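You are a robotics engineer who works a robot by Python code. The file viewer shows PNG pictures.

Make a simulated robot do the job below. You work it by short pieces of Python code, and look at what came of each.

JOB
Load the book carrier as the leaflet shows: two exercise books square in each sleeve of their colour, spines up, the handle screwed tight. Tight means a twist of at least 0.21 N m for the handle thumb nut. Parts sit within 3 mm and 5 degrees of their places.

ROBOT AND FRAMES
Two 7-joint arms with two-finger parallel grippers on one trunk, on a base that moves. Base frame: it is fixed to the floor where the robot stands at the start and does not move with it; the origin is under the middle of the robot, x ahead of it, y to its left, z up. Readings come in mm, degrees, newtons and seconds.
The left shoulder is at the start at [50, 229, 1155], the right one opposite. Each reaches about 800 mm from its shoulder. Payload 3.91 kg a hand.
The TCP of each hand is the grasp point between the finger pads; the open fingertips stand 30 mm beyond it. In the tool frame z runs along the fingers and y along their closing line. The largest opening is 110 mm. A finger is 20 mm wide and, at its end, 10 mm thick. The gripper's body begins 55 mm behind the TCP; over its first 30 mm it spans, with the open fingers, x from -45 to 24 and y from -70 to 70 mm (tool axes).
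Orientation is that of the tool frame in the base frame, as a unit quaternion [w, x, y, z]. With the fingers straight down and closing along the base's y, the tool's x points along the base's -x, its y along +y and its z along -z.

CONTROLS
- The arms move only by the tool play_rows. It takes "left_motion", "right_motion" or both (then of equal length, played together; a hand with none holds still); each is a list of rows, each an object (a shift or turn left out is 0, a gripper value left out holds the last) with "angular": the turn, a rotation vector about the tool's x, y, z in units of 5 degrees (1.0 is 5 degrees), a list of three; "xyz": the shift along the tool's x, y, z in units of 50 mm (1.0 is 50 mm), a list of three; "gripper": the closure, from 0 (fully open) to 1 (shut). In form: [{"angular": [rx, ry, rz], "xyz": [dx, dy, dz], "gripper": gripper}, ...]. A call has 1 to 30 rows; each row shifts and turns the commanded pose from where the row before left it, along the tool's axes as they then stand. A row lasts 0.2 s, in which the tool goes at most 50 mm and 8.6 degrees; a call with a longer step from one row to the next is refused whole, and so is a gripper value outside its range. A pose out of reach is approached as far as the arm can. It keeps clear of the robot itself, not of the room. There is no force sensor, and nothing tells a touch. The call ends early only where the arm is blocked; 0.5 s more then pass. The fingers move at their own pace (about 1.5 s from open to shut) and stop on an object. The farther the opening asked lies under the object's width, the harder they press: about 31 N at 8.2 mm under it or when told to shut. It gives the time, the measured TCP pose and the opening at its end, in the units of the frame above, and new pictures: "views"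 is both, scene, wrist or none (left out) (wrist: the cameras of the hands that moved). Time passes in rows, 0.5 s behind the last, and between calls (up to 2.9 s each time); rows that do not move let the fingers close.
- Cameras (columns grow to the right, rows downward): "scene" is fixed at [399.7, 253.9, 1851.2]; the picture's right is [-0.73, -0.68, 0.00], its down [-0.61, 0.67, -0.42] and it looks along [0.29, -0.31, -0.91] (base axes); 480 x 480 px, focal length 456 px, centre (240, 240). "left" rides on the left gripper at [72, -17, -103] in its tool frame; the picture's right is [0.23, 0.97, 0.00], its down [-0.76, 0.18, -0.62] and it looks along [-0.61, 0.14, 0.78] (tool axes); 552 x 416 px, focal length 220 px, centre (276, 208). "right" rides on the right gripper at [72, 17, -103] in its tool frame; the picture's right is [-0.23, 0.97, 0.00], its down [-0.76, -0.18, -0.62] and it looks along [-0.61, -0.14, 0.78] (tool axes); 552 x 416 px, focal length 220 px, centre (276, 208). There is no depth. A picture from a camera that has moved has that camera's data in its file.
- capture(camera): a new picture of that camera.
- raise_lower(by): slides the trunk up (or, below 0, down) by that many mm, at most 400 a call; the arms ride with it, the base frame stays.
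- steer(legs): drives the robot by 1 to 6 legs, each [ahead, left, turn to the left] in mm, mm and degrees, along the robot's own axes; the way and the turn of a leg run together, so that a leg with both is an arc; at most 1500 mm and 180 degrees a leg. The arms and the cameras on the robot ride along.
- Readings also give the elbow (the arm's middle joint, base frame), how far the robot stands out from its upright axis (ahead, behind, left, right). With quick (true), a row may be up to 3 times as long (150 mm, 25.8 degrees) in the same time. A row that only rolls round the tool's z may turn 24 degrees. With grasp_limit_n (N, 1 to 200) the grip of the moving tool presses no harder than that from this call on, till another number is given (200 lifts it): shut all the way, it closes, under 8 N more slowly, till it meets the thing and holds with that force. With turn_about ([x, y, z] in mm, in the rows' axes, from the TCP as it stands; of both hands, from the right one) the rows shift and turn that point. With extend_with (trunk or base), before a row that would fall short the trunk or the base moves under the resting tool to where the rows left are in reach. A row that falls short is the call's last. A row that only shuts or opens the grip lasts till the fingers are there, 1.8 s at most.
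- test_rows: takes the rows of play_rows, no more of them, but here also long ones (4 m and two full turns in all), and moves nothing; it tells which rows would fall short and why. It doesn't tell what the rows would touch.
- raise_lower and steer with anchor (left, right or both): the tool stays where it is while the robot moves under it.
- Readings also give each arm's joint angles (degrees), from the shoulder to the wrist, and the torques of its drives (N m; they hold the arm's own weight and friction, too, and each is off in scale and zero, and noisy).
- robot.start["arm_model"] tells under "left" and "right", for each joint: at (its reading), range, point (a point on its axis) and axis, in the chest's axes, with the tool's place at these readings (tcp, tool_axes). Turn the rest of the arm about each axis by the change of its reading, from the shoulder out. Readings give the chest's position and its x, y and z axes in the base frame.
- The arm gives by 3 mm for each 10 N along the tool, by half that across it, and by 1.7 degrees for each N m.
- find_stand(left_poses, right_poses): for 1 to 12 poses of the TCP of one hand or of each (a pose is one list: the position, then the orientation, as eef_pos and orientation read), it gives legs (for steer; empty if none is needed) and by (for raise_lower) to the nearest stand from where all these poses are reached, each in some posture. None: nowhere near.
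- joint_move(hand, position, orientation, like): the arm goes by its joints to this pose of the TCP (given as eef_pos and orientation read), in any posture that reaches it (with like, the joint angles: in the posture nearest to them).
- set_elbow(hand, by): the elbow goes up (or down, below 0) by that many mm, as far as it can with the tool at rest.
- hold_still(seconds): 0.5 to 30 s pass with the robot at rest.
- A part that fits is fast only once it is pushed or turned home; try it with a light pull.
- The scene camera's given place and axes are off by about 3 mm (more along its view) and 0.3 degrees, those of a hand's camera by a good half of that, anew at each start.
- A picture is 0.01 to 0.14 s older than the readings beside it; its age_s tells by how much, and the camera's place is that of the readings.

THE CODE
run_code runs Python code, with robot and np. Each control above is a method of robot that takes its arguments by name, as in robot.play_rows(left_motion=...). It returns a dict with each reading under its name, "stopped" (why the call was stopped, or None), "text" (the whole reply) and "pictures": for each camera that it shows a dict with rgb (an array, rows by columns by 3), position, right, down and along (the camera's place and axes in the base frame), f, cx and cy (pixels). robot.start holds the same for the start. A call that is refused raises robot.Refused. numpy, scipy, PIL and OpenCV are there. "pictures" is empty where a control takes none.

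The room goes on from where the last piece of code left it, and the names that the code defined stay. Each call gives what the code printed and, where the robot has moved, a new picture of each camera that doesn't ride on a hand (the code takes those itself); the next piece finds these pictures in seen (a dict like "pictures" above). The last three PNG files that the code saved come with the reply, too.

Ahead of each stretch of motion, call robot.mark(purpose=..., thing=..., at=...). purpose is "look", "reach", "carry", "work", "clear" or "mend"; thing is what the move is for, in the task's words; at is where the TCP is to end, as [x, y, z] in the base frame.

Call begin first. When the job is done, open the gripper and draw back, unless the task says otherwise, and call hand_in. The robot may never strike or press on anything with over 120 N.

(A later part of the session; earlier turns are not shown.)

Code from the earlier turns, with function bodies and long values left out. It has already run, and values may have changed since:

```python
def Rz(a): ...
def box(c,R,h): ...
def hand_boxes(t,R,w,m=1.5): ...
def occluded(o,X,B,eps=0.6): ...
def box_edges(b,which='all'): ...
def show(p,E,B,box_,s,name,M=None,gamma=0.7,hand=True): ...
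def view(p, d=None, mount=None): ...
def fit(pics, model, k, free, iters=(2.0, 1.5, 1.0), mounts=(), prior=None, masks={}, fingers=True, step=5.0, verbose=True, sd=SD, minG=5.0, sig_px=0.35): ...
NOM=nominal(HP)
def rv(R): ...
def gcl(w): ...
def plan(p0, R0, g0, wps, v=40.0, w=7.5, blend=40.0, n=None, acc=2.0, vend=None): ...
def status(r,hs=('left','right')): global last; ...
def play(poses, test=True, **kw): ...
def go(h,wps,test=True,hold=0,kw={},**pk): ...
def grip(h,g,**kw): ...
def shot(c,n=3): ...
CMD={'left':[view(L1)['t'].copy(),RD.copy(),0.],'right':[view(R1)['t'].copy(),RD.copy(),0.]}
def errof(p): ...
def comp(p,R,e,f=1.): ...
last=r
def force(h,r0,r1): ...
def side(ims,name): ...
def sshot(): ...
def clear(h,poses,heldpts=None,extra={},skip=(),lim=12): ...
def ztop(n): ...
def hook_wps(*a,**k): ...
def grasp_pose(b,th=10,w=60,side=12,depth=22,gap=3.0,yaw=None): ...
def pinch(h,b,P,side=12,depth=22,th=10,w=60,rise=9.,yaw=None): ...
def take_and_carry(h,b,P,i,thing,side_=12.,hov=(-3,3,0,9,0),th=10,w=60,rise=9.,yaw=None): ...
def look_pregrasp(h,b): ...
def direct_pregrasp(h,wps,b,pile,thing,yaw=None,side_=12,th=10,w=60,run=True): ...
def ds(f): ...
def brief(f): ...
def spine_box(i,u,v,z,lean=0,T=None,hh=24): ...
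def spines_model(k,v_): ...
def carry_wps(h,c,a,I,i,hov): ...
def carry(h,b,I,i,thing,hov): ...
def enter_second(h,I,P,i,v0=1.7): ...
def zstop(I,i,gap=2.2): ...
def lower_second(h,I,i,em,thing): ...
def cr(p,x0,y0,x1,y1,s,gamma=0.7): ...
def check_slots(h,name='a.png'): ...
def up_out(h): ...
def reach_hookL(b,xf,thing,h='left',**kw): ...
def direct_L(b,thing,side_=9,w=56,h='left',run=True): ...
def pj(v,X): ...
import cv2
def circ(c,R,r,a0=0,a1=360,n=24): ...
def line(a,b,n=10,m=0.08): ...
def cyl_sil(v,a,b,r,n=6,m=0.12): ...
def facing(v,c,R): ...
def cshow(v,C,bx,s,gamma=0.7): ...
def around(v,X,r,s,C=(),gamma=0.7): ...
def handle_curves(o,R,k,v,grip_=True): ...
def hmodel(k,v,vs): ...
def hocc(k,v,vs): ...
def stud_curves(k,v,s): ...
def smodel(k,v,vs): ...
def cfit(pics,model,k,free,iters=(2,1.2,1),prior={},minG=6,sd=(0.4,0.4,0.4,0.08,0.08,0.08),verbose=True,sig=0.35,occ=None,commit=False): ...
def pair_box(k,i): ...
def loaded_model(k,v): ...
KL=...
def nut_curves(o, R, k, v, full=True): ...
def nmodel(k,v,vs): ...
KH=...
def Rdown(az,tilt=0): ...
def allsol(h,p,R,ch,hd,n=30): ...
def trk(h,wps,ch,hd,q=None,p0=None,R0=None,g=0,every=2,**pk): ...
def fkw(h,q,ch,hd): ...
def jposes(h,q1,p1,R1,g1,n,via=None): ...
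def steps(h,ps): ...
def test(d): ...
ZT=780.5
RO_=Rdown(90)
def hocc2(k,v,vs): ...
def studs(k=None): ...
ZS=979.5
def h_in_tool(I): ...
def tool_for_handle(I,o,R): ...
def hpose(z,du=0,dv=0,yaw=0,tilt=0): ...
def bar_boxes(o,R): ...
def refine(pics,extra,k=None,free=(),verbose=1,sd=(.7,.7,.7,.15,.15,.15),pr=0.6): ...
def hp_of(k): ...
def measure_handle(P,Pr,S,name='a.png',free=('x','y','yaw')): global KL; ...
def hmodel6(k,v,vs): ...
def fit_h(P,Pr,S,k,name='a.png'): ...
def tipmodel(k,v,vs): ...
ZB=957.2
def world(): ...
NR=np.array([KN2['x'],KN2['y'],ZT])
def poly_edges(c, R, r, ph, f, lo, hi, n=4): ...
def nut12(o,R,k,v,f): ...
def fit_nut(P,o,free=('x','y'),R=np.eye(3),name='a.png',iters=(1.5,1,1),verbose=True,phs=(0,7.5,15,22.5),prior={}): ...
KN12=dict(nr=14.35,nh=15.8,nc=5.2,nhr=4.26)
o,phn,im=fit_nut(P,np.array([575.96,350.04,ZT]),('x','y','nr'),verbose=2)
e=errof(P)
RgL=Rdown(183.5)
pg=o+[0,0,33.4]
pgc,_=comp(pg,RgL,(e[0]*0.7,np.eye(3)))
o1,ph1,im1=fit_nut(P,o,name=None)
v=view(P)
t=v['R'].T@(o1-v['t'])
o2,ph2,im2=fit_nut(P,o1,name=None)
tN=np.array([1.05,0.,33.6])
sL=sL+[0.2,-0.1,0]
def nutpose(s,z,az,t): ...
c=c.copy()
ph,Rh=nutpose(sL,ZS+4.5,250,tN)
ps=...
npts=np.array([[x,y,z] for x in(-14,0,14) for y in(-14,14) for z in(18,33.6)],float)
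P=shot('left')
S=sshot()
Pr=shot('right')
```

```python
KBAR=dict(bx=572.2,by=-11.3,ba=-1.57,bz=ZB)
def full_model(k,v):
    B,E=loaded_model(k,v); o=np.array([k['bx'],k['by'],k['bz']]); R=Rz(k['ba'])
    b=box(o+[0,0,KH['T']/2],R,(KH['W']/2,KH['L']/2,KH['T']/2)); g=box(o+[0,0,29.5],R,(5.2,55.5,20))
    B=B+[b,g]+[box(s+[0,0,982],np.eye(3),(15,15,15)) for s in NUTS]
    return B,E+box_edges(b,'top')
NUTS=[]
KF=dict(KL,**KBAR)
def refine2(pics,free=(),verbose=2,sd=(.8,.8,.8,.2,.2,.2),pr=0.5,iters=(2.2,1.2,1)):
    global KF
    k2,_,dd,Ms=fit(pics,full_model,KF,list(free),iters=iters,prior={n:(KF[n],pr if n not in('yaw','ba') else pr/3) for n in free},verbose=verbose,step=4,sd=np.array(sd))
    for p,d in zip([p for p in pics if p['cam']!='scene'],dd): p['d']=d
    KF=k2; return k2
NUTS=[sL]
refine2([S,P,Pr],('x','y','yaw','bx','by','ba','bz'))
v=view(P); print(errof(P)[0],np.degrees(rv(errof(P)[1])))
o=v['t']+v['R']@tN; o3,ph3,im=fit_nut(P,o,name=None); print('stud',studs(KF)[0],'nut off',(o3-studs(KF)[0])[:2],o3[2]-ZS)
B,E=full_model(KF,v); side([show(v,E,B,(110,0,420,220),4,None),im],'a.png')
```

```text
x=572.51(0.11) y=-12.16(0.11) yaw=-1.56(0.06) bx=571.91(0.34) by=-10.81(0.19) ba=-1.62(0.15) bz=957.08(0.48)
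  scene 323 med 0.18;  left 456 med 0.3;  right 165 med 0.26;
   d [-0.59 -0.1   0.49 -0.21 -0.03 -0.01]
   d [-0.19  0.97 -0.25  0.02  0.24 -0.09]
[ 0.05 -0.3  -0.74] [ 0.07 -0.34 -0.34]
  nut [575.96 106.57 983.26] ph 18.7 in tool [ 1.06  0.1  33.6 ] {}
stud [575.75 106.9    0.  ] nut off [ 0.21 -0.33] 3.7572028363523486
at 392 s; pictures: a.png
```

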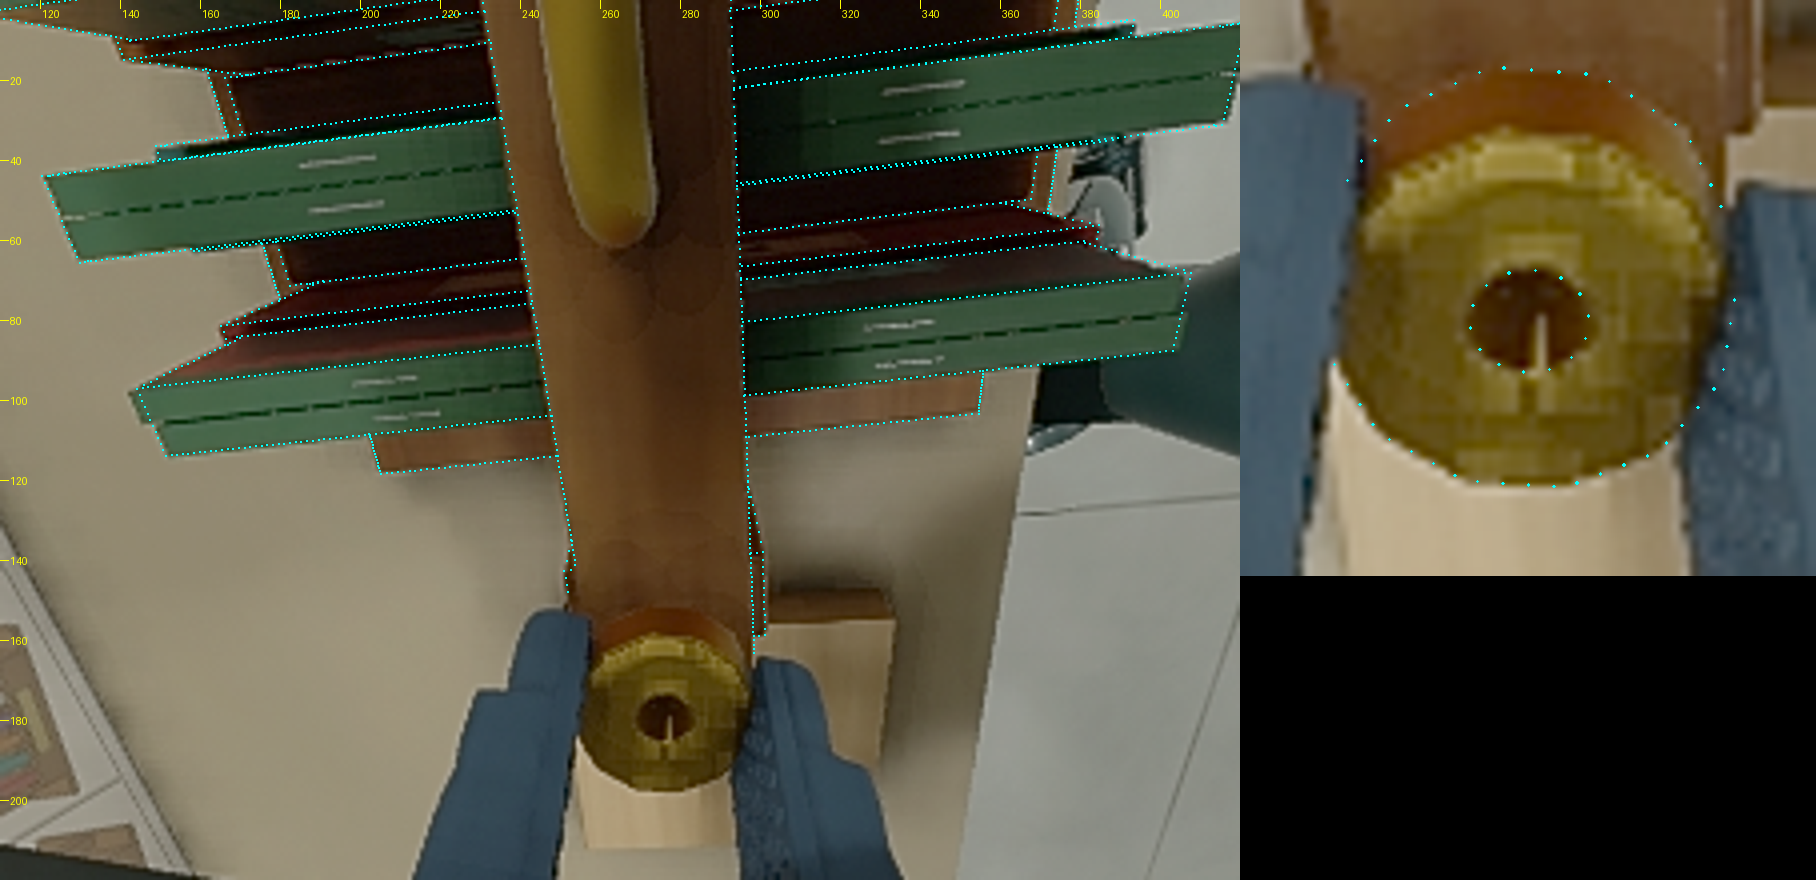

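```python
c,Rc,_=CMD['left']; c=c.copy(); r0=last
go('left',[(c+[-0.1,0.2,-7.5],Rc,None)],v=2.5,w=1)
print(force('left',r0,last),last['left_joint torques'])
def look_nut(h,t,s,name='a.png',free=('x','y')):
    P=shot(h); S=sshot(); refine2([S,P],(),verbose=0)
    v=view(P); e=errof(P); o=v['t']+v['R']@t
    o3,ph3,im=fit_nut(P,o,name=name,free=free,verbose=False)
    print('  e',e[0],np.degrees(rv(e[1])),'nut off',(o3-s)[:2],'z %.2f'%o3[2],'in tool',v['R'].T@(o3-v['t']),'ph %.1f'%ph3)
    return P,o3,ph3
sL=studs(KF)[0]
P,o3,ph3=look_nut('left',tN,sL)
```

```text
left t=393.1 pos [ 576.3  107.9 1009.6] err [ 0.23 -0.09 -0.5 ] rot [ 0.36 -0.31 -0.27] w 26.9 q [93, 21, -85, 113, 95, -94, 152] elb [517, 402, 1177] ch 1156.2
[ 0.29 -0.05 -0.62] [12.84, 1.7, 5.45, -0.78, -0.15, 0.17, 0.22]
  e [-0.19 -0.08 -0.49] [ 0.1  -0.29 -0.37] nut off [-0.13  0.11] z 976.00 in tool [ 1.06  0.08 33.6 ] ph 18.5
at 393 s; pictures: scene, a.png
```

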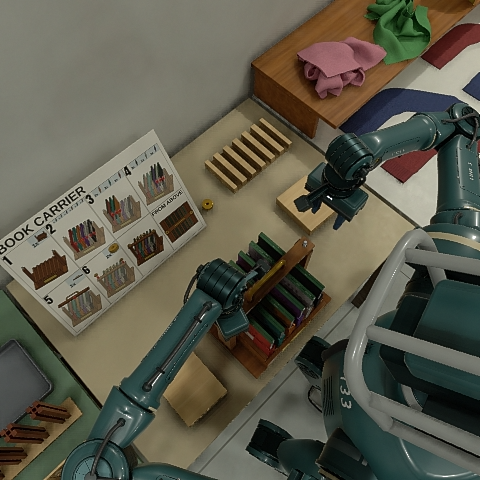

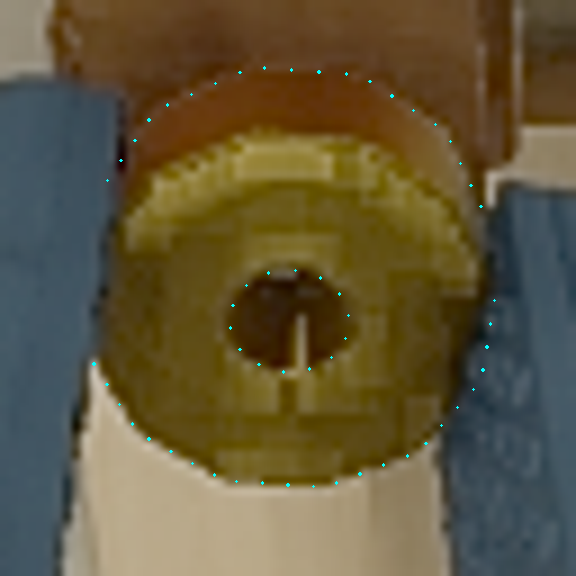

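```python
c,Rc,_=CMD['left']; c=c.copy(); rfree=last
go('left',[(c+[0,0,-4.5],Rc,None)],v=2.0,w=1)
print(force('left',rfree,last),last['left_joint torques'])
P,o3,ph3=look_nut('left',tN,sL)
```

```text
left t=394.2 pos [ 577.4  108.9 1002.5] err [ 1.33  0.91 -3.1 ] rot [ 0.36 -0.31 -0.27] w 26.9 q [93, 21, -86, 113, 94, -94, 152] elb [514, 398, 1174] ch 1156.2
[-0.7   0.23  0.91] [12.76, 2.22, 5.24, -0.78, -0.28, 0.24, 0.11]
  e [ 0.27  0.53 -1.03] [-0.09 -0.18 -0.25] nut off [0.26 0.56] z 970.97 in tool [ 1.1   0.07 33.6 ] ph 18.8
at 394 s; pictures: scene, a.png
```

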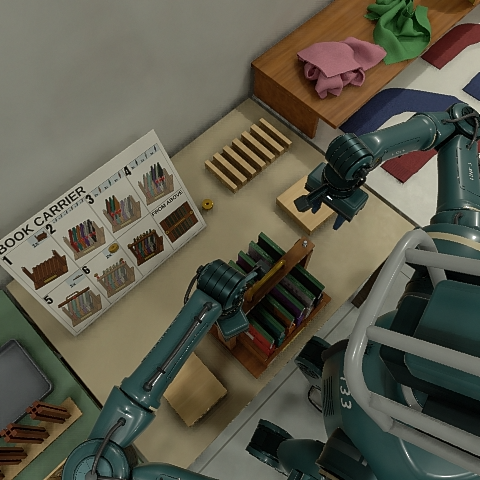

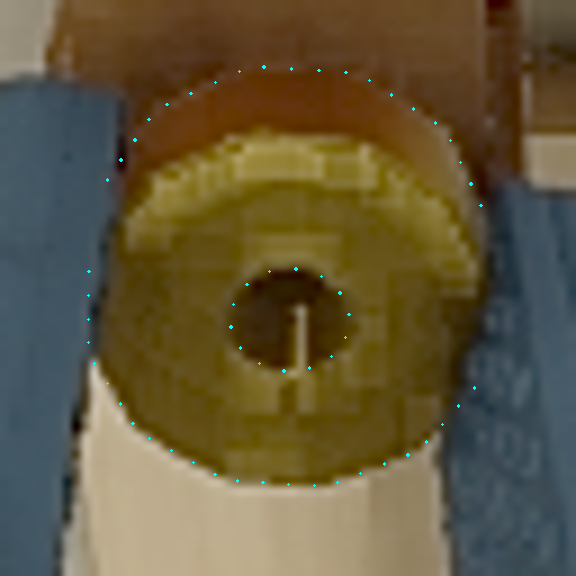

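```python
c,Rc,_=CMD['left']; c=c.copy()
go('left',[(c+[-0.2,-0.3,-4.0],Rc,None)],v=2.0,w=1)
print(force('left',rfree,last),last['left_joint torques'])
P,o3,ph3=look_nut('left',tN,sL)
```

```text
left t=395.2 pos [ 577.4  108.9 1002.5] err [1.53 1.21 0.9 ] rot [ 0.36 -0.31 -0.27] w 26.9 q [93, 21, -86, 113, 94, -94, 152] elb [514, 398, 1174] ch 1158.2
[-0.75  0.96 12.21] [8.67, 1.49, 2.3, -1.02, -0.23, 0.47, 0.1]
  e [0.35 0.84 2.86] [-0.11 -0.26 -0.17] nut off [0.16 0.59] z 970.86 in tool [ 1.08  0.1  33.6 ] ph 19.1
at 395 s; pictures: scene, a.png
```

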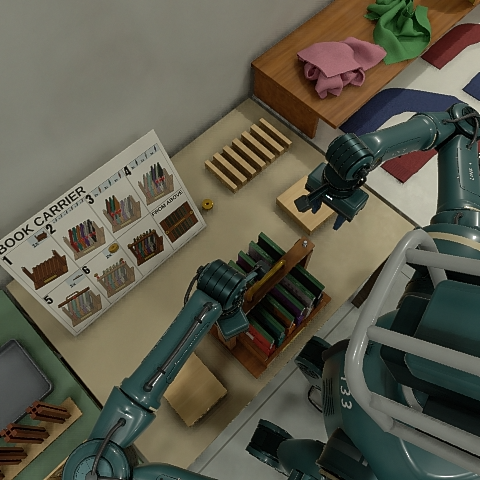

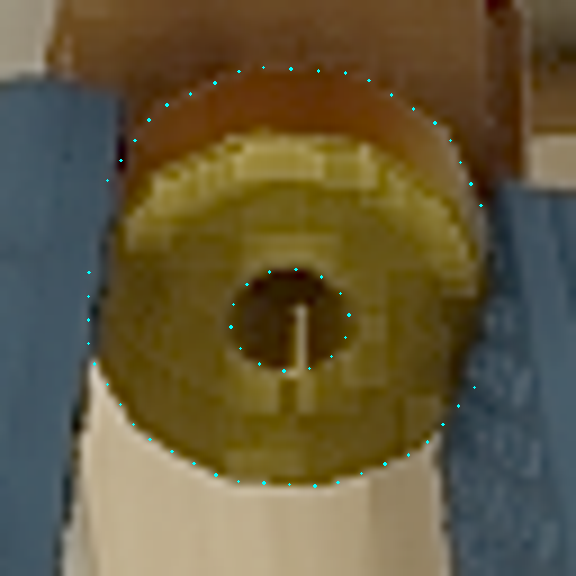

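```python
def roll(h,deg,about=None,rate=22.,g=None,n=None,**kw):
    n=n or int(np.ceil(abs(deg)/rate))
    rows=[{'angular':[0,0,deg/n/5.]} for _ in range(n)]
    if g is not None:
        for r_ in rows: r_['gripper']=g
    if about is not None: kw['turn_about']=[float(about[0]),float(about[1]),0.]
    r=robot.play_rows(**{h+'_motion':rows},**kw)
    p,R,g0=CMD[h]; a=np.zeros(3) if about is None else np.array([about[0],about[1],0.]); R2=R@Rz(deg)
    CMD[h]=[p+R@a-R2@a,R2,g0 if g is None else g]
    status(r,[h]); print('   tq',r[h+'_joint torques'],r['stopped'])
    if r['stopped']: raise RuntimeError('stopped')
    return r
robot.mark(purpose='work',thing='left thumb nut',at=(sL+[0,0,1000.5]).tolist())
roll('left',120,tN,rate=15)
print(force('left',rfree,last))
P,o3,ph3=look_nut('left',tN,sL)
```

```text
left t=397.2 pos [ 575.7  105.4 1002.9] err [-0.49 -0.5   1.3 ] rot [-0.15 -0.31 -0.05] w 26.9 q [91, 21, -84, 113, 93, -96, 32] elb [515, 397, 1164] ch 1158.7
   tq [9.89, 1.35, 3.21, -0.25, -0.05, 0.4, 0.07] None
[0.47 1.42 8.31]
  e [ 0.59 -0.16  1.91] [-0.28 -0.1   0.01] nut off [ 0.27 -0.44] z 969.91 in tool [ 1.2  -0.06 33.6 ] ph 17.6
at 397 s; pictures: scene, a.png
```

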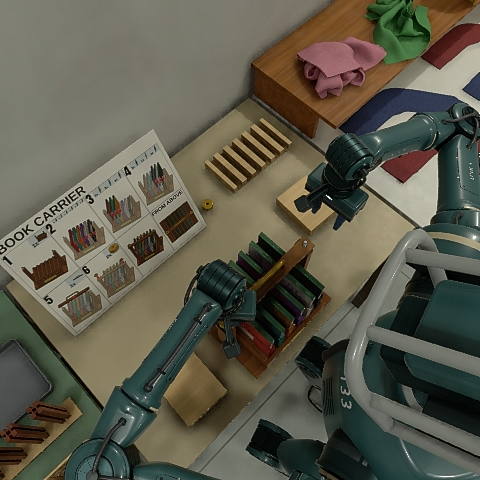

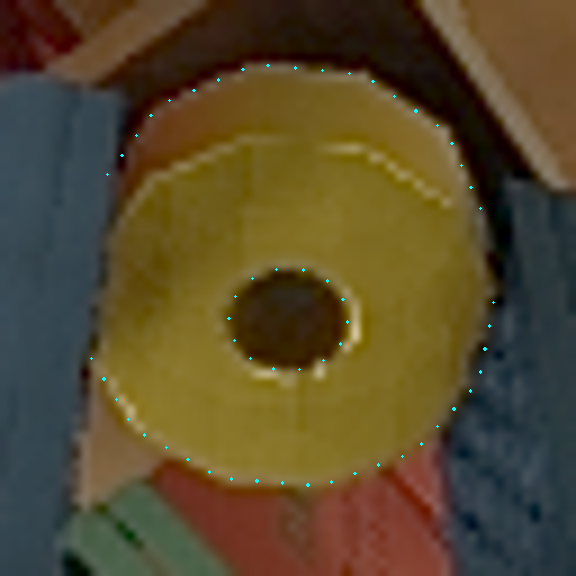

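```python
roll('left',192,tN,rate=18)
print(force('left',rfree,last))
P,o3,ph3=look_nut('left',tN,sL)
```

```text
left t=399.9 pos [ 575.4  108.4 1004.1] err [0.38 0.77 2.5 ] rot [-0.14 -0.45  0.15] w 26.9 q [89, 21, -81, 114, 92, -98, -160] elb [517, 401, 1150] ch 1154.9
   tq [10.74, 1.46, 3.91, -0.01, -0.13, 0.65, 0.08] None
[0.3  1.8  6.48]
  e [-0.72 -0.15  1.39] [-0.22 -0.58  0.11] nut off [-0.7  -0.35] z 969.40 in tool [ 0.9   0.02 33.6 ] ph 5.0
at 400 s; pictures: scene, a.png
```

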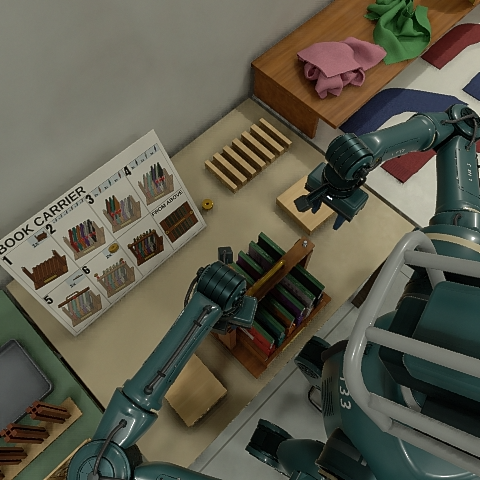

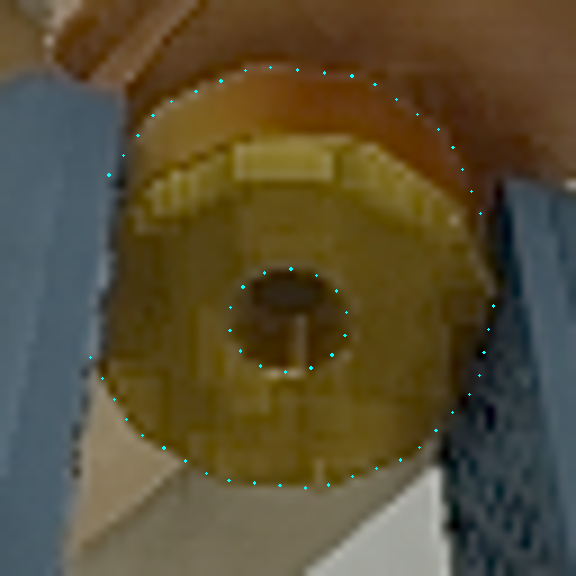

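```python
def rewind(h,deg,target,w=38.):
    # open, turn back by deg; the TCP ends on target (xy)
    p,R,_=CMD[h]; d=(R.T@np.array([target[0]-p[0],target[1]-p[1],0]))[:2]
    a=np.linalg.solve(np.eye(2)-Rz(-deg)[:2,:2],d); n=int(np.ceil(deg/23.5))
    rows=[{'gripper':gcl(w)}]+[{'angular':[0,0,-deg/n/5.]} for _ in range(n)]
    r=robot.play_rows(**{h+'_motion':rows},turn_about=[float(a[0]),float(a[1]),0.])
    a=np.r_[a,0]; R2=R@Rz(-deg); CMD[h]=[p+R@a-R2@a,R2,gcl(w)]
    status(r,[h]); print('   tq',r[h+'_joint torques'],r['stopped'])
    if r['stopped']: raise RuntimeError('stopped')
    return r
def stroke(h,deg,lim,rate=20.):
    n=int(np.ceil(deg/rate)); rows=[{'gripper':1.0}]+[{'angular':[0,0,deg/n/5.]} for _ in range(n)]
    r=robot.play_rows(**{h+'_motion':rows},grasp_limit_n=lim)
    p,R,_=CMD[h]; CMD[h]=[p,R@Rz(deg),1.0]
    status(r,[h]); print('   tq',r[h+'_joint torques'],r['stopped'])
    if r['stopped']: raise RuntimeError('stopped')
    return r
def free_nut(h,s,z0,name='a.png'):
    # nut on the stud: lateral place known, height from the picture
    P=shot(h); S=sshot(); refine2([S,P],(),verbose=0); v=view(P); e=errof(P)
    o3,ph3,im=fit_nut(P,np.array([s[0],s[1],z0]),name=name,free=('x','y','z'),verbose=False,prior={'x':(s[0],0.15),'y':(s[1],0.15)},iters=(2,1.2,1))
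    print('  e',e[0],np.degrees(rv(e[1])),'nut off',(o3-s)[:2],'z %.2f'%o3[2],'in tool',v['R'].T@(o3-v['t']),'ph %.1f'%ph3)
    return P,o3,ph3,im
rop=rewind('left',300,sL)
P,o3,ph3,im=free_nut('left',sL,969.4)
```

```text
left t=403.4 pos [575.5 106.7 999.4] err [-0.25 -0.2  -2.2 ] rot [ 0.17 -0.3  -0.  ] w 37.8 q [93, 21, -86, 114, 94, -94, 140] elb [516, 401, 1170] ch 1154.4
   tq [13.22, 2.32, 5.3, -0.61, -0.2, 0.17, 0.14] None
  e [-0.56 -0.43 -0.7 ] [ 0.02 -0.26 -0.13] nut off [ 0.34 -0.32] z 970.38 in tool [-0.49 -0.58 30.52] ph 8.8
at 403 s; pictures: scene, a.png
```

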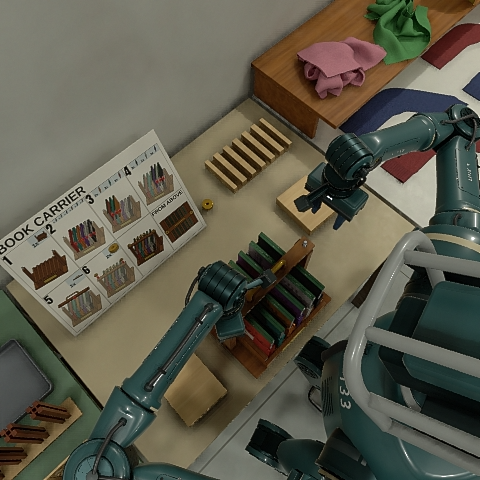

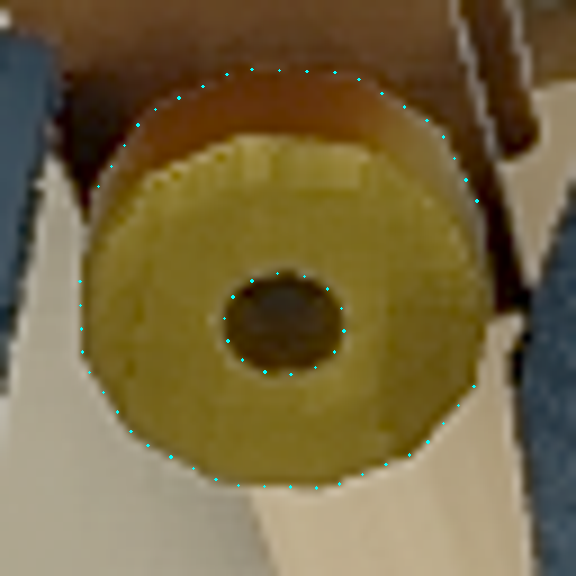

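```python
r=stroke('left',300,15)
print(force('left',rop,last))
P,o3,ph3,im=free_nut('left',sL,968.5)
```

```text
left t=407.7 pos [575.8 106.6 999.5] err [ 0.05 -0.3  -2.1 ] rot [-0.06 -0.1  -0.16] w 29.1 q [89, 20, -82, 113, 92, -97, -160] elb [515, 399, 1150] ch 1151.9
   tq [14.43, 2.04, 6.1, -0.41, -0.21, -0.1, 0.11] None
[-0.02 -0.96 -3.54]
  e [-0.52 -0.78 -2.55] [-0.18 -0.22 -0.19] nut off [-0.31 -0.41] z 968.75 in tool [-0.37 -0.3  30.3 ] ph 6.9
at 408 s; pictures: scene, a.png
```

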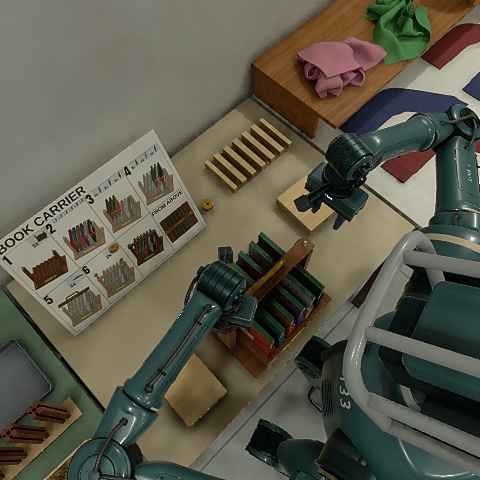

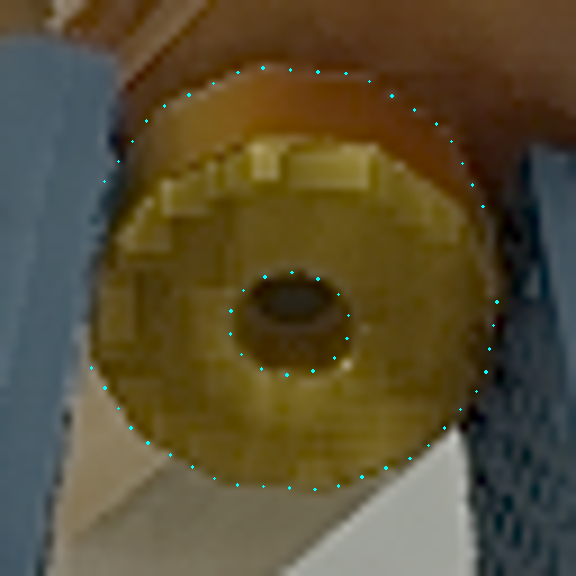

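```python
rop=rewind('left',300,sL+[0.4,0.4,0])
P,o3,ph3,im1=free_nut('left',sL,968.5,None)
r=stroke('left',300,15)
print(force('left',rop,last))
P,o3,ph3,im2=free_nut('left',sL,967.3,None); side([im1,im2],'a.png')
```

```text
left t=411.2 pos [575.9 108.3 999.5] err [-0.25  1.   -2.1 ] rot [-0.04 -0.16  0.05] w 38.1 q [92, 21, -86, 114, 94, -93, 140] elb [516, 400, 1170] ch 1157.5
   tq [13.54, 2.51, 5.55, -0.44, -0.17, 0.16, 0.2] None
  e [ 0.03  0.04 -0.58] [-0.12 -0.2  -0.04] nut off [ 0.11 -0.25] z 969.68 in tool [ 0.76  0.04 31.34] ph 6.3
left t=415.7 pos [576.2 107.5 999.7] err [ 0.05  0.2  -1.9 ] rot [-0.31 -0.08 -0.36] w 27.3 q [88, 21, -81, 114, 91, -98, -160] elb [515, 399, 1147] ch 1156.0
   tq [13.16, 2.39, 4.97, -0.53, 0.1, -0.52, 0.1] None
[ 1.05 -2.96  0.19]
  e [-1.11 -0.93 -2.31] [-0.35 -0.39 -0.3 ] nut off [-0.3  -0.35] z 967.90 in tool [-0.25 -0.35 31.39] ph 22.6
at 416 s; pictures: scene, a.png
```

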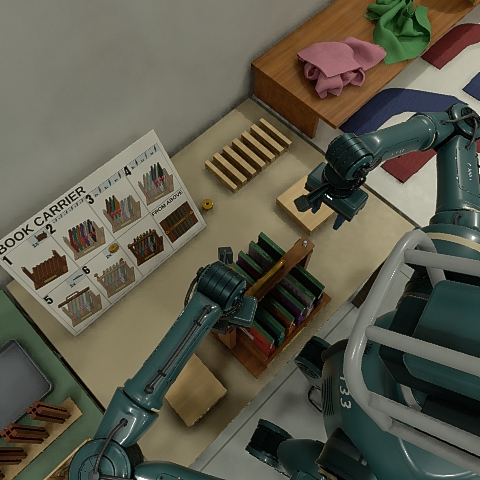

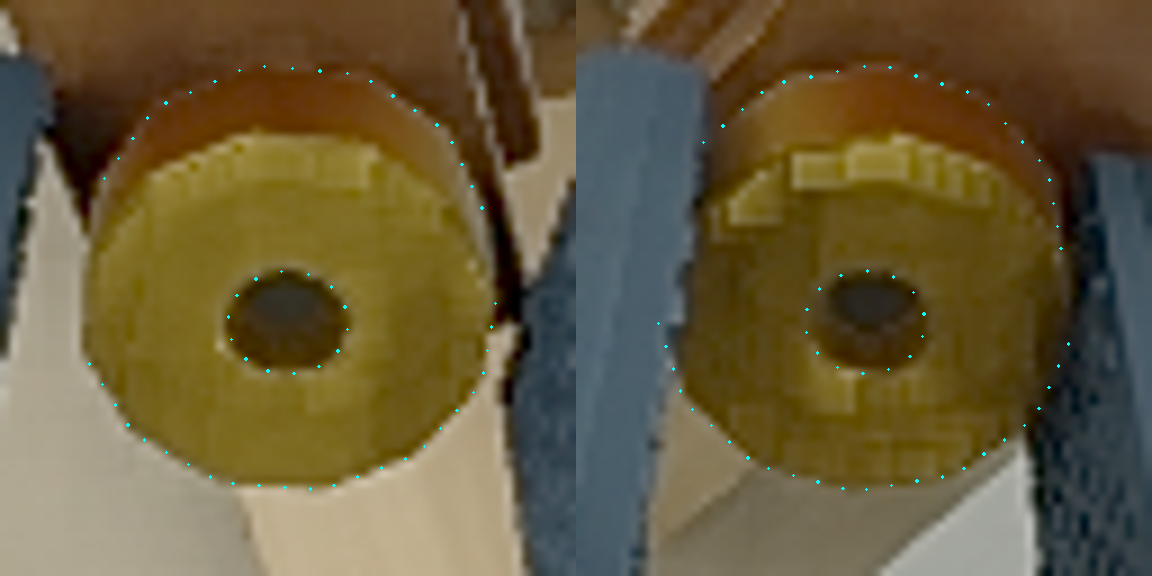

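```python
rop=rewind('left',315,sL+[0.5,0.5,0])
P,o3,ph3,im1=free_nut('left',sL,968.3,None)
r=stroke('left',315,15)
print(force('left',rop,last))
P,o3,ph3,im2=free_nut('left',sL,967.0,None); side([im1,im2],'a.png')
```

```text
left t=419.4 pos [ 576.2  107.7 1000.2] err [-0.05  0.3  -1.4 ] rot [ 0.02 -0.41  0.33] w 38.0 q [93, 21, -86, 113, 94, -94, 156] elb [516, 400, 1171] ch 1153.5
   tq [13.26, 2.28, 5.55, -0.59, -0.25, 0.22, 0.15] None
  e [-0.09 -0.66 -0.99] [-0.09 -0.28  0.25] nut off [ 0.25 -0.19] z 968.37 in tool [ 0.07  0.31 32.24] ph 20.2
left t=423.9 pos [576.1 108.  999.3] err [-0.15  0.6  -2.3 ] rot [-0.1   0.06 -0.26] w 27.2 q [87, 20, -81, 113, 91, -98, -160] elb [516, 397, 1146] ch 1156.4
   tq [13.95, 2.71, 5.76, -1.31, -0.52, -0.31, 0.11] None
[-1.42 -2.16 -1.56]
  e [-1.34 -0.57 -2.71] [-0.18 -0.17 -0.23] nut off [-0.26 -0.35] z 966.92 in tool [ 0.38 -0.34 31.97] ph 7.0
at 424 s; pictures: scene, a.png
```

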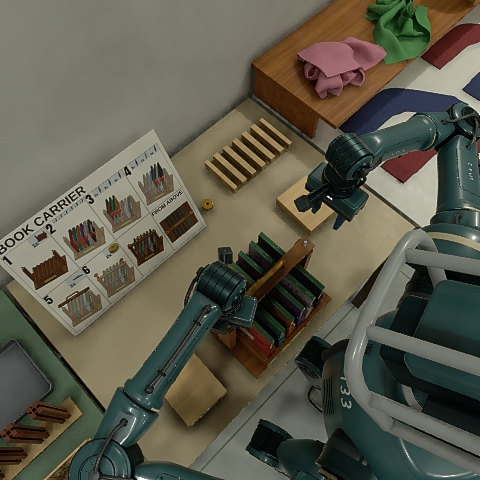

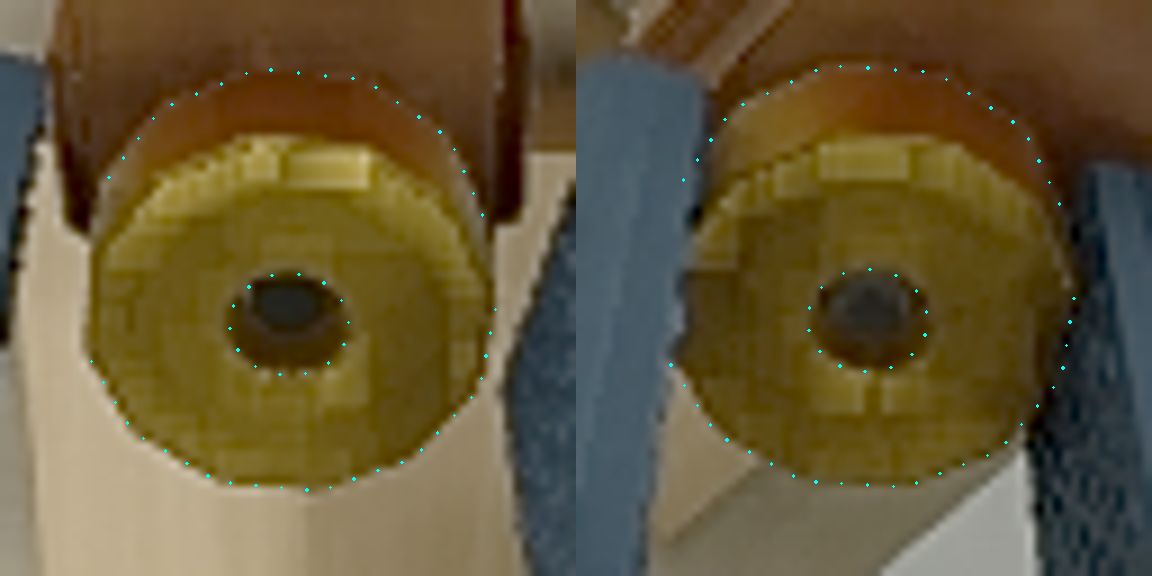

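```python
rop=rewind('left',315,sL+[0.7,0.6,0])
P,o3,ph3,im1=free_nut('left',sL,967.3,None)
def feel(h,s,ph_prev,deg,t0,z=966.8):
    P,o3,ph,im=free_nut(h,s,z,None)
    lag=(ph-(ph_prev-deg)+15)%30-15; sg=-1 if h=='left' else 1
    tq=sg*(last[h+'_joint torques'][6]-t0); print('  lag %.1f torque %.2f width %.1f'%(lag,tq,last[h+'_grip_width']))
    return ph,lag,tq,im
T0=0.12; ims=[im1]; php=ph3
for j in range(4):
    d=78
    r=stroke('left',d,15) if j==0 else roll('left',d,rate=20)
    php,lag,tq,im=feel('left',sL,php,d,T0); ims.append(im)
    if abs(lag)>5 or tq>0.13 or last['left_grip_width']>27.8: break
side(ims[-3:],'a.png')
```

```text
left t=427.7 pos [576.2 106.9 998.5] err [-0.25 -0.6  -3.1 ] rot [ 0.23 -0.12  0.17] w 38.4 q [93, 21, -86, 113, 94, -94, 155] elb [516, 399, 1167] ch 1151.5
   tq [12.92, 1.8, 5.27, -1.11, -0.08, -0.03, 0.15] None
  e [-0.02 -0.17 -1.52] [ 0.02 -0.06  0.2 ] nut off [ 0.35 -0.21] z 967.11 in tool [ 0.73  0.16 32.97] ph 5.3
left t=429.8 pos [576.5 107.  998.5] err [ 0.05 -0.5  -3.1 ] rot [ 0.1  -0.23 -0.39] w 27.2 q [92, 21, -85, 113, 94, -94, 77] elb [514, 402, 1165] ch 1150.2
   tq [14.66, 2.94, 5.67, -0.37, -0.06, -0.38, 0.03] None
  e [-0.22 -0.81 -2.1 ] [-0.07 -0.12 -0.43] nut off [-0.2  -0.16] z 966.63 in tool [ 0.76  0.02 32.87] ph 16.5
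  lag -0.9 torque 0.09 width 27.2
left t=431.2 pos [575.5 106.  999. ] err [-0.95 -1.5  -2.6 ] rot [-0.15 -0.17 -0.35] w 27.2 q [90, 21, -84, 113, 92, -96, -1] elb [516, 401, 1156] ch 1156.6
   tq [14.57, 3.1, 5.89, -0.73, -0.19, -0.97, 0.03] None
  e [-0.6  -1.32 -2.61] [-0.24 -0.06 -0.24] nut off [-0.05  0.08] z 966.14 in tool [ 0.96 -0.08 32.84] ph 0.5
  lag 2.0 torque 0.09 width 27.2
left t=432.4 pos [575.1 106.4 998.8] err [-1.35 -1.1  -2.8 ] rot [-0.26  0.19  0.  ] w 27.2 q [88, 21, -82, 113, 92, -97, -79] elb [516, 398, 1152] ch 1157.1
   tq [15.54, 3.37, 5.83, -1.67, -0.75, -0.6, -0.05] None
  e [-1.3  -1.04 -2.68] [-0.14  0.15 -0.09] nut off [ 0.16 -0.08] z 966.22 in tool [ 0.93 -0.15 32.69] ph 14.3
  lag 1.8 torque 0.17 width 27.2
at 432 s; pictures: scene, a.png
```

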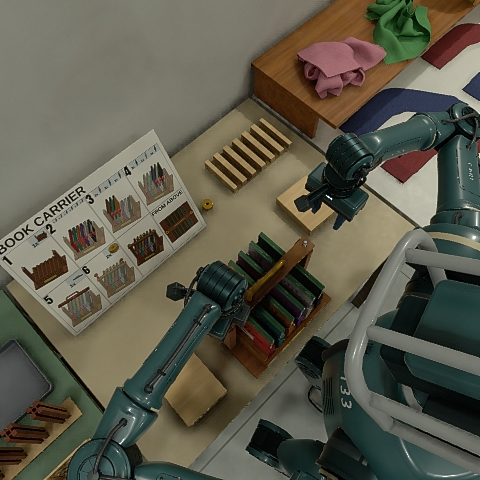

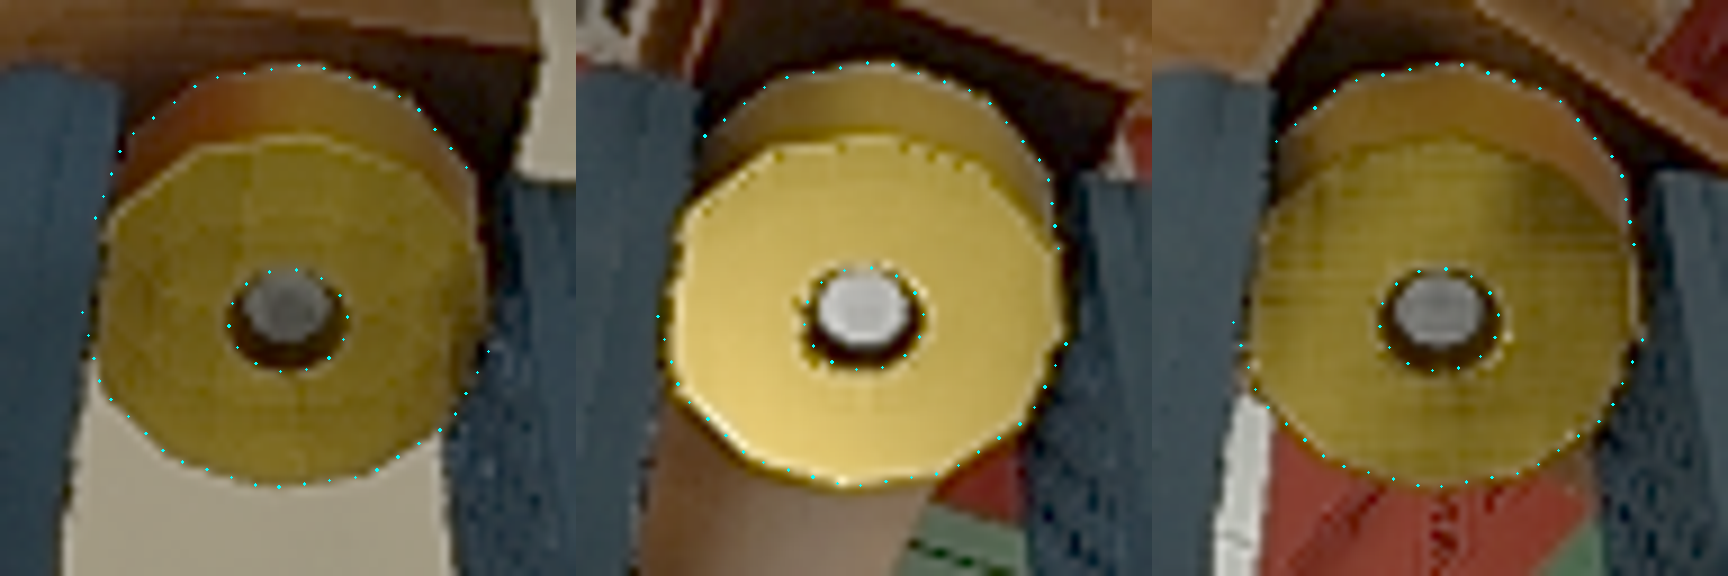

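```python
roll('left',25,rate=9)
php,lag,tq,im=feel('left',sL,php,25,T0,966.2); im.save('a.png')
print([robot.capture(camera='left').keys()])
```

```text
left t=433.6 pos [575.3 106.8 998.6] err [-1.15 -0.7  -3.  ] rot [-0.11  0.12 -0.19] w 29.2 q [88, 20, -82, 113, 91, -97, -104] elb [516, 398, 1150] ch 1157.1
   tq [14.21, 2.59, 5.49, -0.27, -0.09, -0.71, -0.09] None
  e [-0.78 -1.27 -2.46] [-0.1  -0.21 -0.08] nut off [ 0.06 -0.3 ] z 967.09 in tool [-0.03 -0.42 32.06] ph 29.5
  lag 10.2 torque 0.21 width 29.2
[dict_keys(['stopped', 'text', 'taken', 'pictures'])]
at 434 s; pictures: scene, a.png
```

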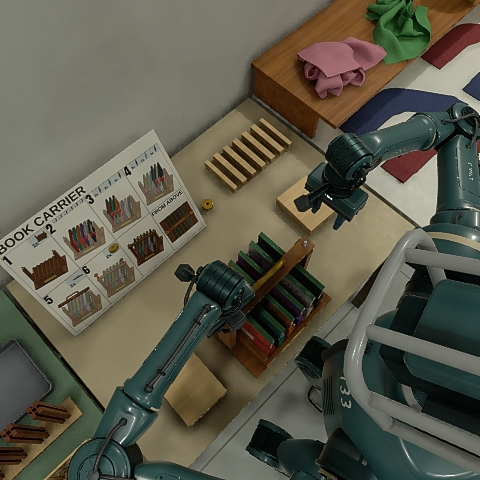

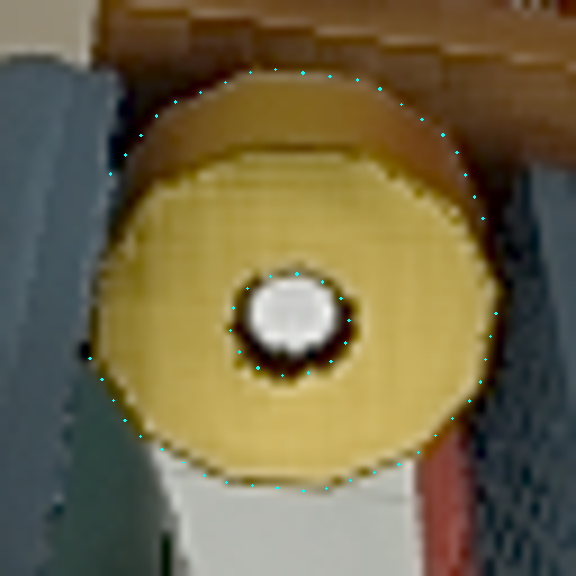

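```python
r=stroke('left',24,200,rate=8)
php,lag,tq,im=feel('left',sL,php,24,T0,966.2); im.save('a.png')
```

```text
left t=434.8 pos [575.7 108.2 998.8] err [-0.75  0.7  -2.8 ] rot [-0.03 -0.11 -0.49] w 28.0 q [88, 20, -81, 113, 91, -98, -128] elb [514, 398, 1147] ch 1157.1
   tq [14.75, 1.84, 5.65, -1.02, -0.31, 0.0, 0.19] None
  e [-1.34 -1.07 -1.3 ] [-0.1  -0.38 -0.31] nut off [-0.07 -0.29] z 966.36 in tool [ 0.18 -0.37 33.95] ph 3.3
  lag -2.2 torque -0.07 width 28.0
at 435 s; pictures: scene, a.png
```

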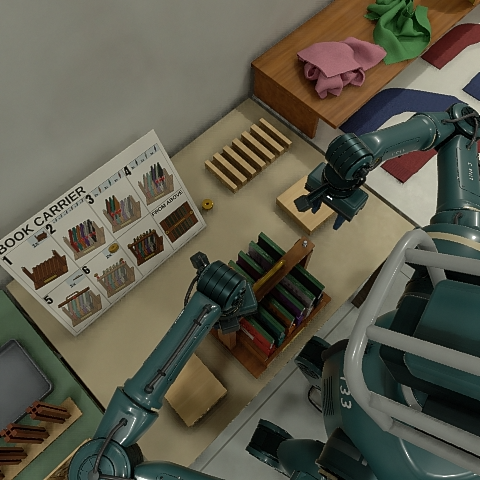

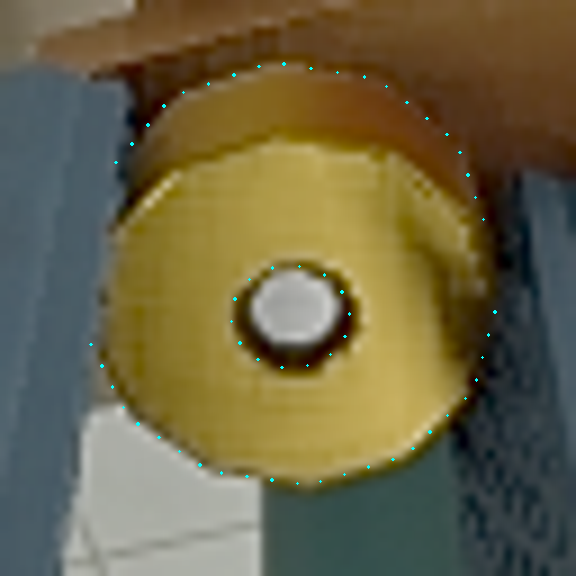

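```python
roll('left',15,rate=5)
php,lag,tq,im=feel('left',sL,php,15,T0,966.2); im.save('a.png')
```

```text
left t=435.7 pos [575.9 107.9 998.8] err [-0.55  0.4  -2.8 ] rot [-0.19 -0.17  0.69] w 27.2 q [88, 21, -82, 113, 91, -97, -142] elb [518, 399, 1150] ch 1157.6
   tq [12.85, 2.37, 5.4, 0.38, -0.15, -0.42, -0.38] None
  e [-1.27 -1.03 -1.54] [-0.25 -0.37  1.04] nut off [-0.16 -0.3 ] z 966.64 in tool [-0.05 -0.33 33.42] ph 27.0
  lag 8.7 torque 0.50 width 27.2
at 436 s; pictures: scene, a.png
```

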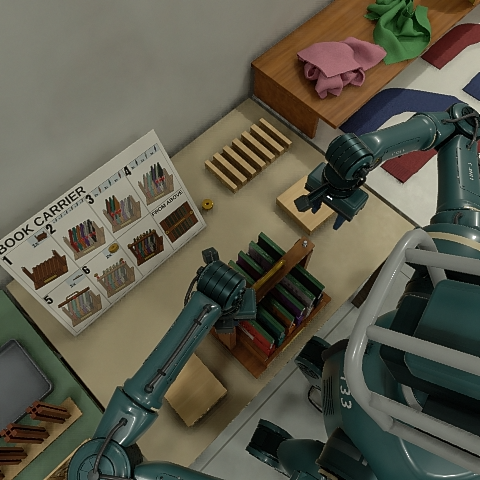

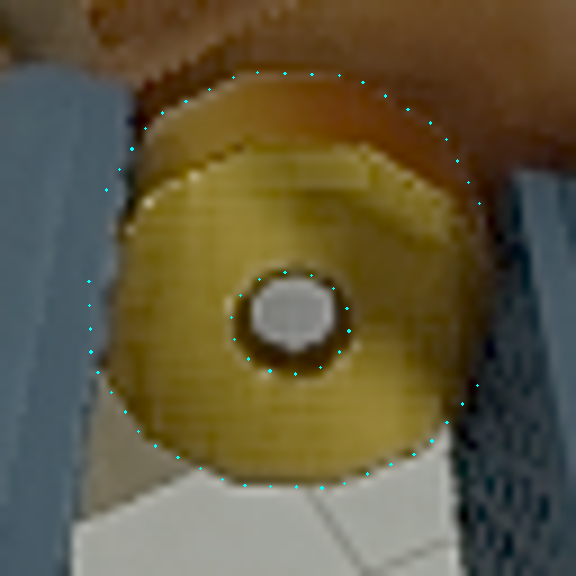

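```python
def hand_model(t,R,h):
    t0,M0=NOM[h]; cb=box(t+R@(t0-M0[:,2]*14),R@M0,(14,14,14))
    return [cb,box(t+R@np.array([0,0,-66.]),R,(24,70,11)),box(t+R@np.array([0,0,-93.]),R,(24,62,16)),box(t+R@np.array([-30,0,-85.]),R,(15,25,25))]
S=sshot(); Pl=shot('left'); Pr=shot('right'); V=view(S); ims=[]
for P_,h in ((Pl,'left'),(Pr,'right')):
    v=view(P_); C=[line(a,b,7,0) for bx in hand_model(v['t'],v['R'],h) for a,b in box_edges(bx)]
    ims.append(around(V,v['t']+[0,0,100],48,9,C,0.5))
side(ims,'a.png')
```

```text
at 436 s; pictures: a.png
```

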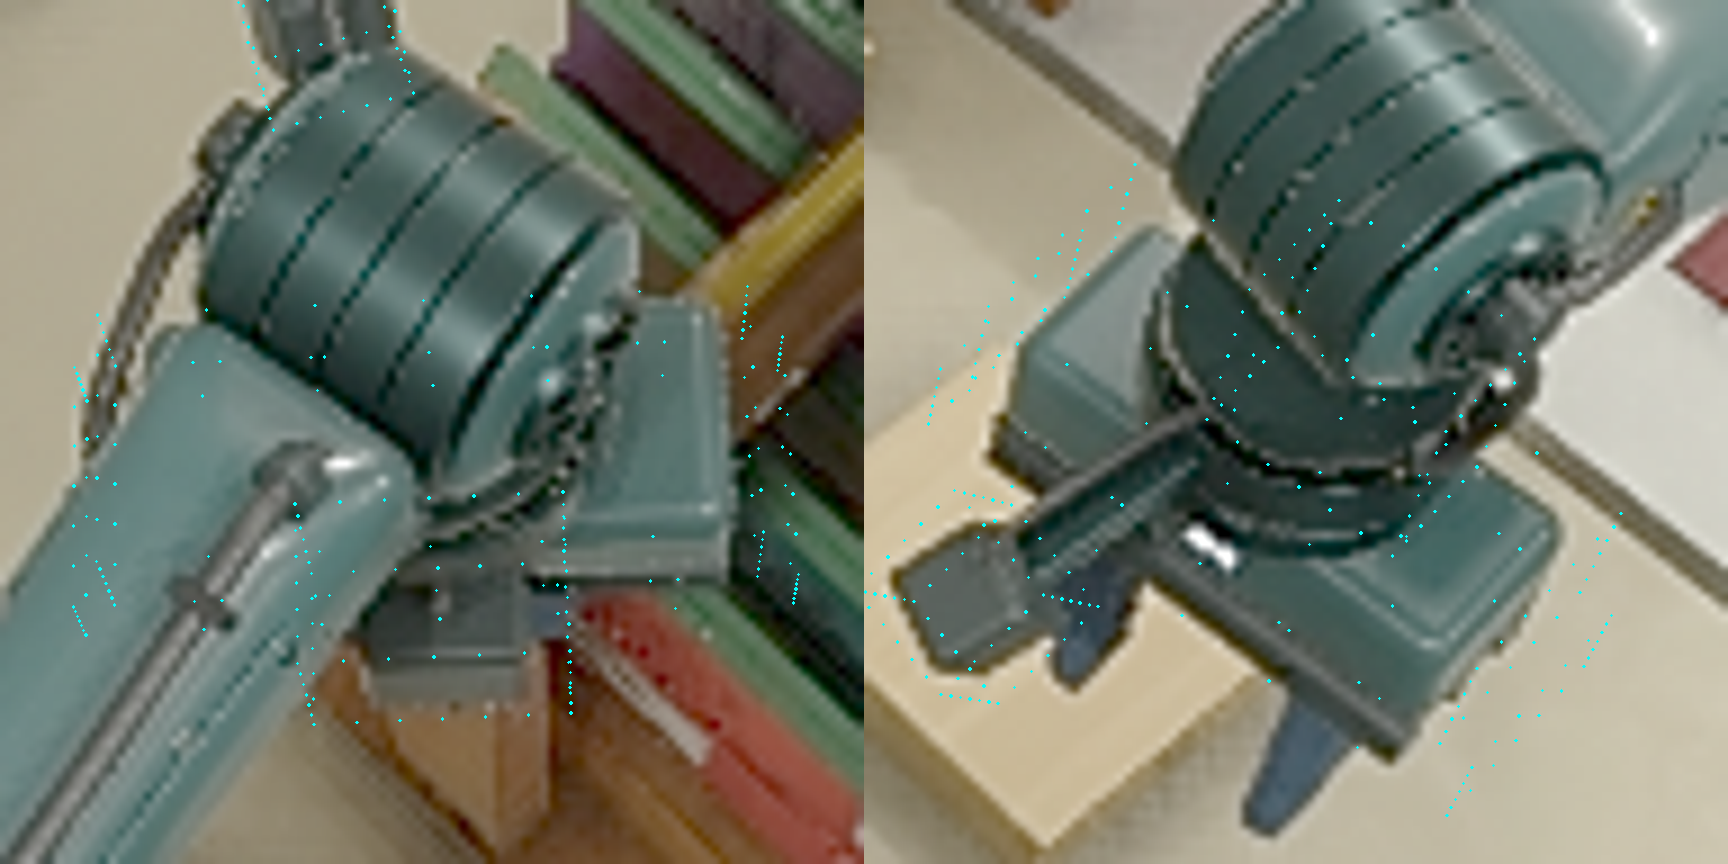

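```python
def boxdist(bx,X):
    c,R,h=bx; d=np.abs((X-c)@R)-h; return np.linalg.norm(np.maximum(d,0),axis=1)+np.minimum(d.max(1),0)
LEAF=world()['leaf']; print(LEAF[0]+LEAF[1]@np.array([0,-209,-151]),LEAF[0]+LEAF[1]@np.array([0,-209,151]))
def hand_pts(t,R,h):
    Bs=hand_model(t,R,h)[:1]+[box(t+R@np.array([0,0,-82.]),R,(24,60,27)),box(t+R@np.array([0,0,-135.]),R,(36,36,26)),box(t+R@np.array([50,12,-125.]),R,(25,10,8))]
    g=np.linspace(-1,1,13); G=np.array([[a,b,c] for a in g for b in g for c in g if max(abs(a),abs(b),abs(c))==1])
    return [bx[0]+(G*bx[2])@bx[1].T for bx in Bs]
for az in (88,92,96,100,104,108):
    print(az,[[round(boxdist(LEAF,X).min()) for X in hand_pts(NR+[0,0,33.5+dz],Rdown(az),'right')] for dz in (0,25,60)])
```

```text
[830.39 -76.82 780.51] [ 979.4   -83.59 1043.09]
88 [[0, 17, 7, 20], [12, 17, 17, 32], [29, 17, 34, 50]]
92 [[5, 14, 7, 22], [17, 13, 19, 35], [34, 13, 36, 52]]
96 [[10, 11, 9, 25], [22, 9, 21, 37], [39, 9, 38, 54]]
100 [[15, 7, 11, 27], [27, 5, 23, 39], [45, 5, 40, 56]]
104 [[20, 4, 13, 29], [33, 2, 25, 41], [50, 2, 41, 57]]
108 [[25, 2, 14, 30], [38, -1, 26, 42], [55, -1, 42, 59]]
at 436 s; pictures: none, as the robot has not moved
```

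```python
cL,RcL,_=CMD['left']; cL=cL.copy()
RgR=Rdown(96); pgR=NR+[0,0,33.4]
parkL=np.array([500,270,1075.]); RparkL=Rdown(100,-15)
wl=[(cL+[0,0,60],RcL,None,20),((545,180,1085),Rdown(25,-4),None,50),(parkL,RparkL,gcl(70))]
pl=plan(cL,RcL,gcl(42),wl,v=34,w=8.3,vend=4)
wr=[((720,-185,1035),RO_,None,70),((856,-142,935),RgR,None,50),(pgR+[-1,-5,45],RgR,None,14),(pgR+[0,-1,22],RgR,gcl(46))]
pr_=plan(*CMD['right'],wr,v=36,w=7,vend=3,n=max(len(pl),15))
print(len(pl),len(pr_),clear('left',pl,lim=25),clear('right',pr_,lim=25))
print(min(min(boxdist(LEAF,X).min() for X in hand_pts(p,R,'right')) for p,R,g in pr_))
pl=pl+[pl[-1]]*(len(pr_)-len(pl))
print(test({'left':pl,'right':pr_}))
```

```text
Traceback (most recent call last):
  File "code154", line 8, in <module>
    print(len(pl),len(pr_),clear('left',pl,lim=25),clear('right',pr_,lim=25))
                           ~~~~~^^^^^^^^^^^^^^^^^^
TypeError: hand_pts() missing 1 required positional argument: 'h'
at 436 s; pictures: none, as the robot has not moved
```

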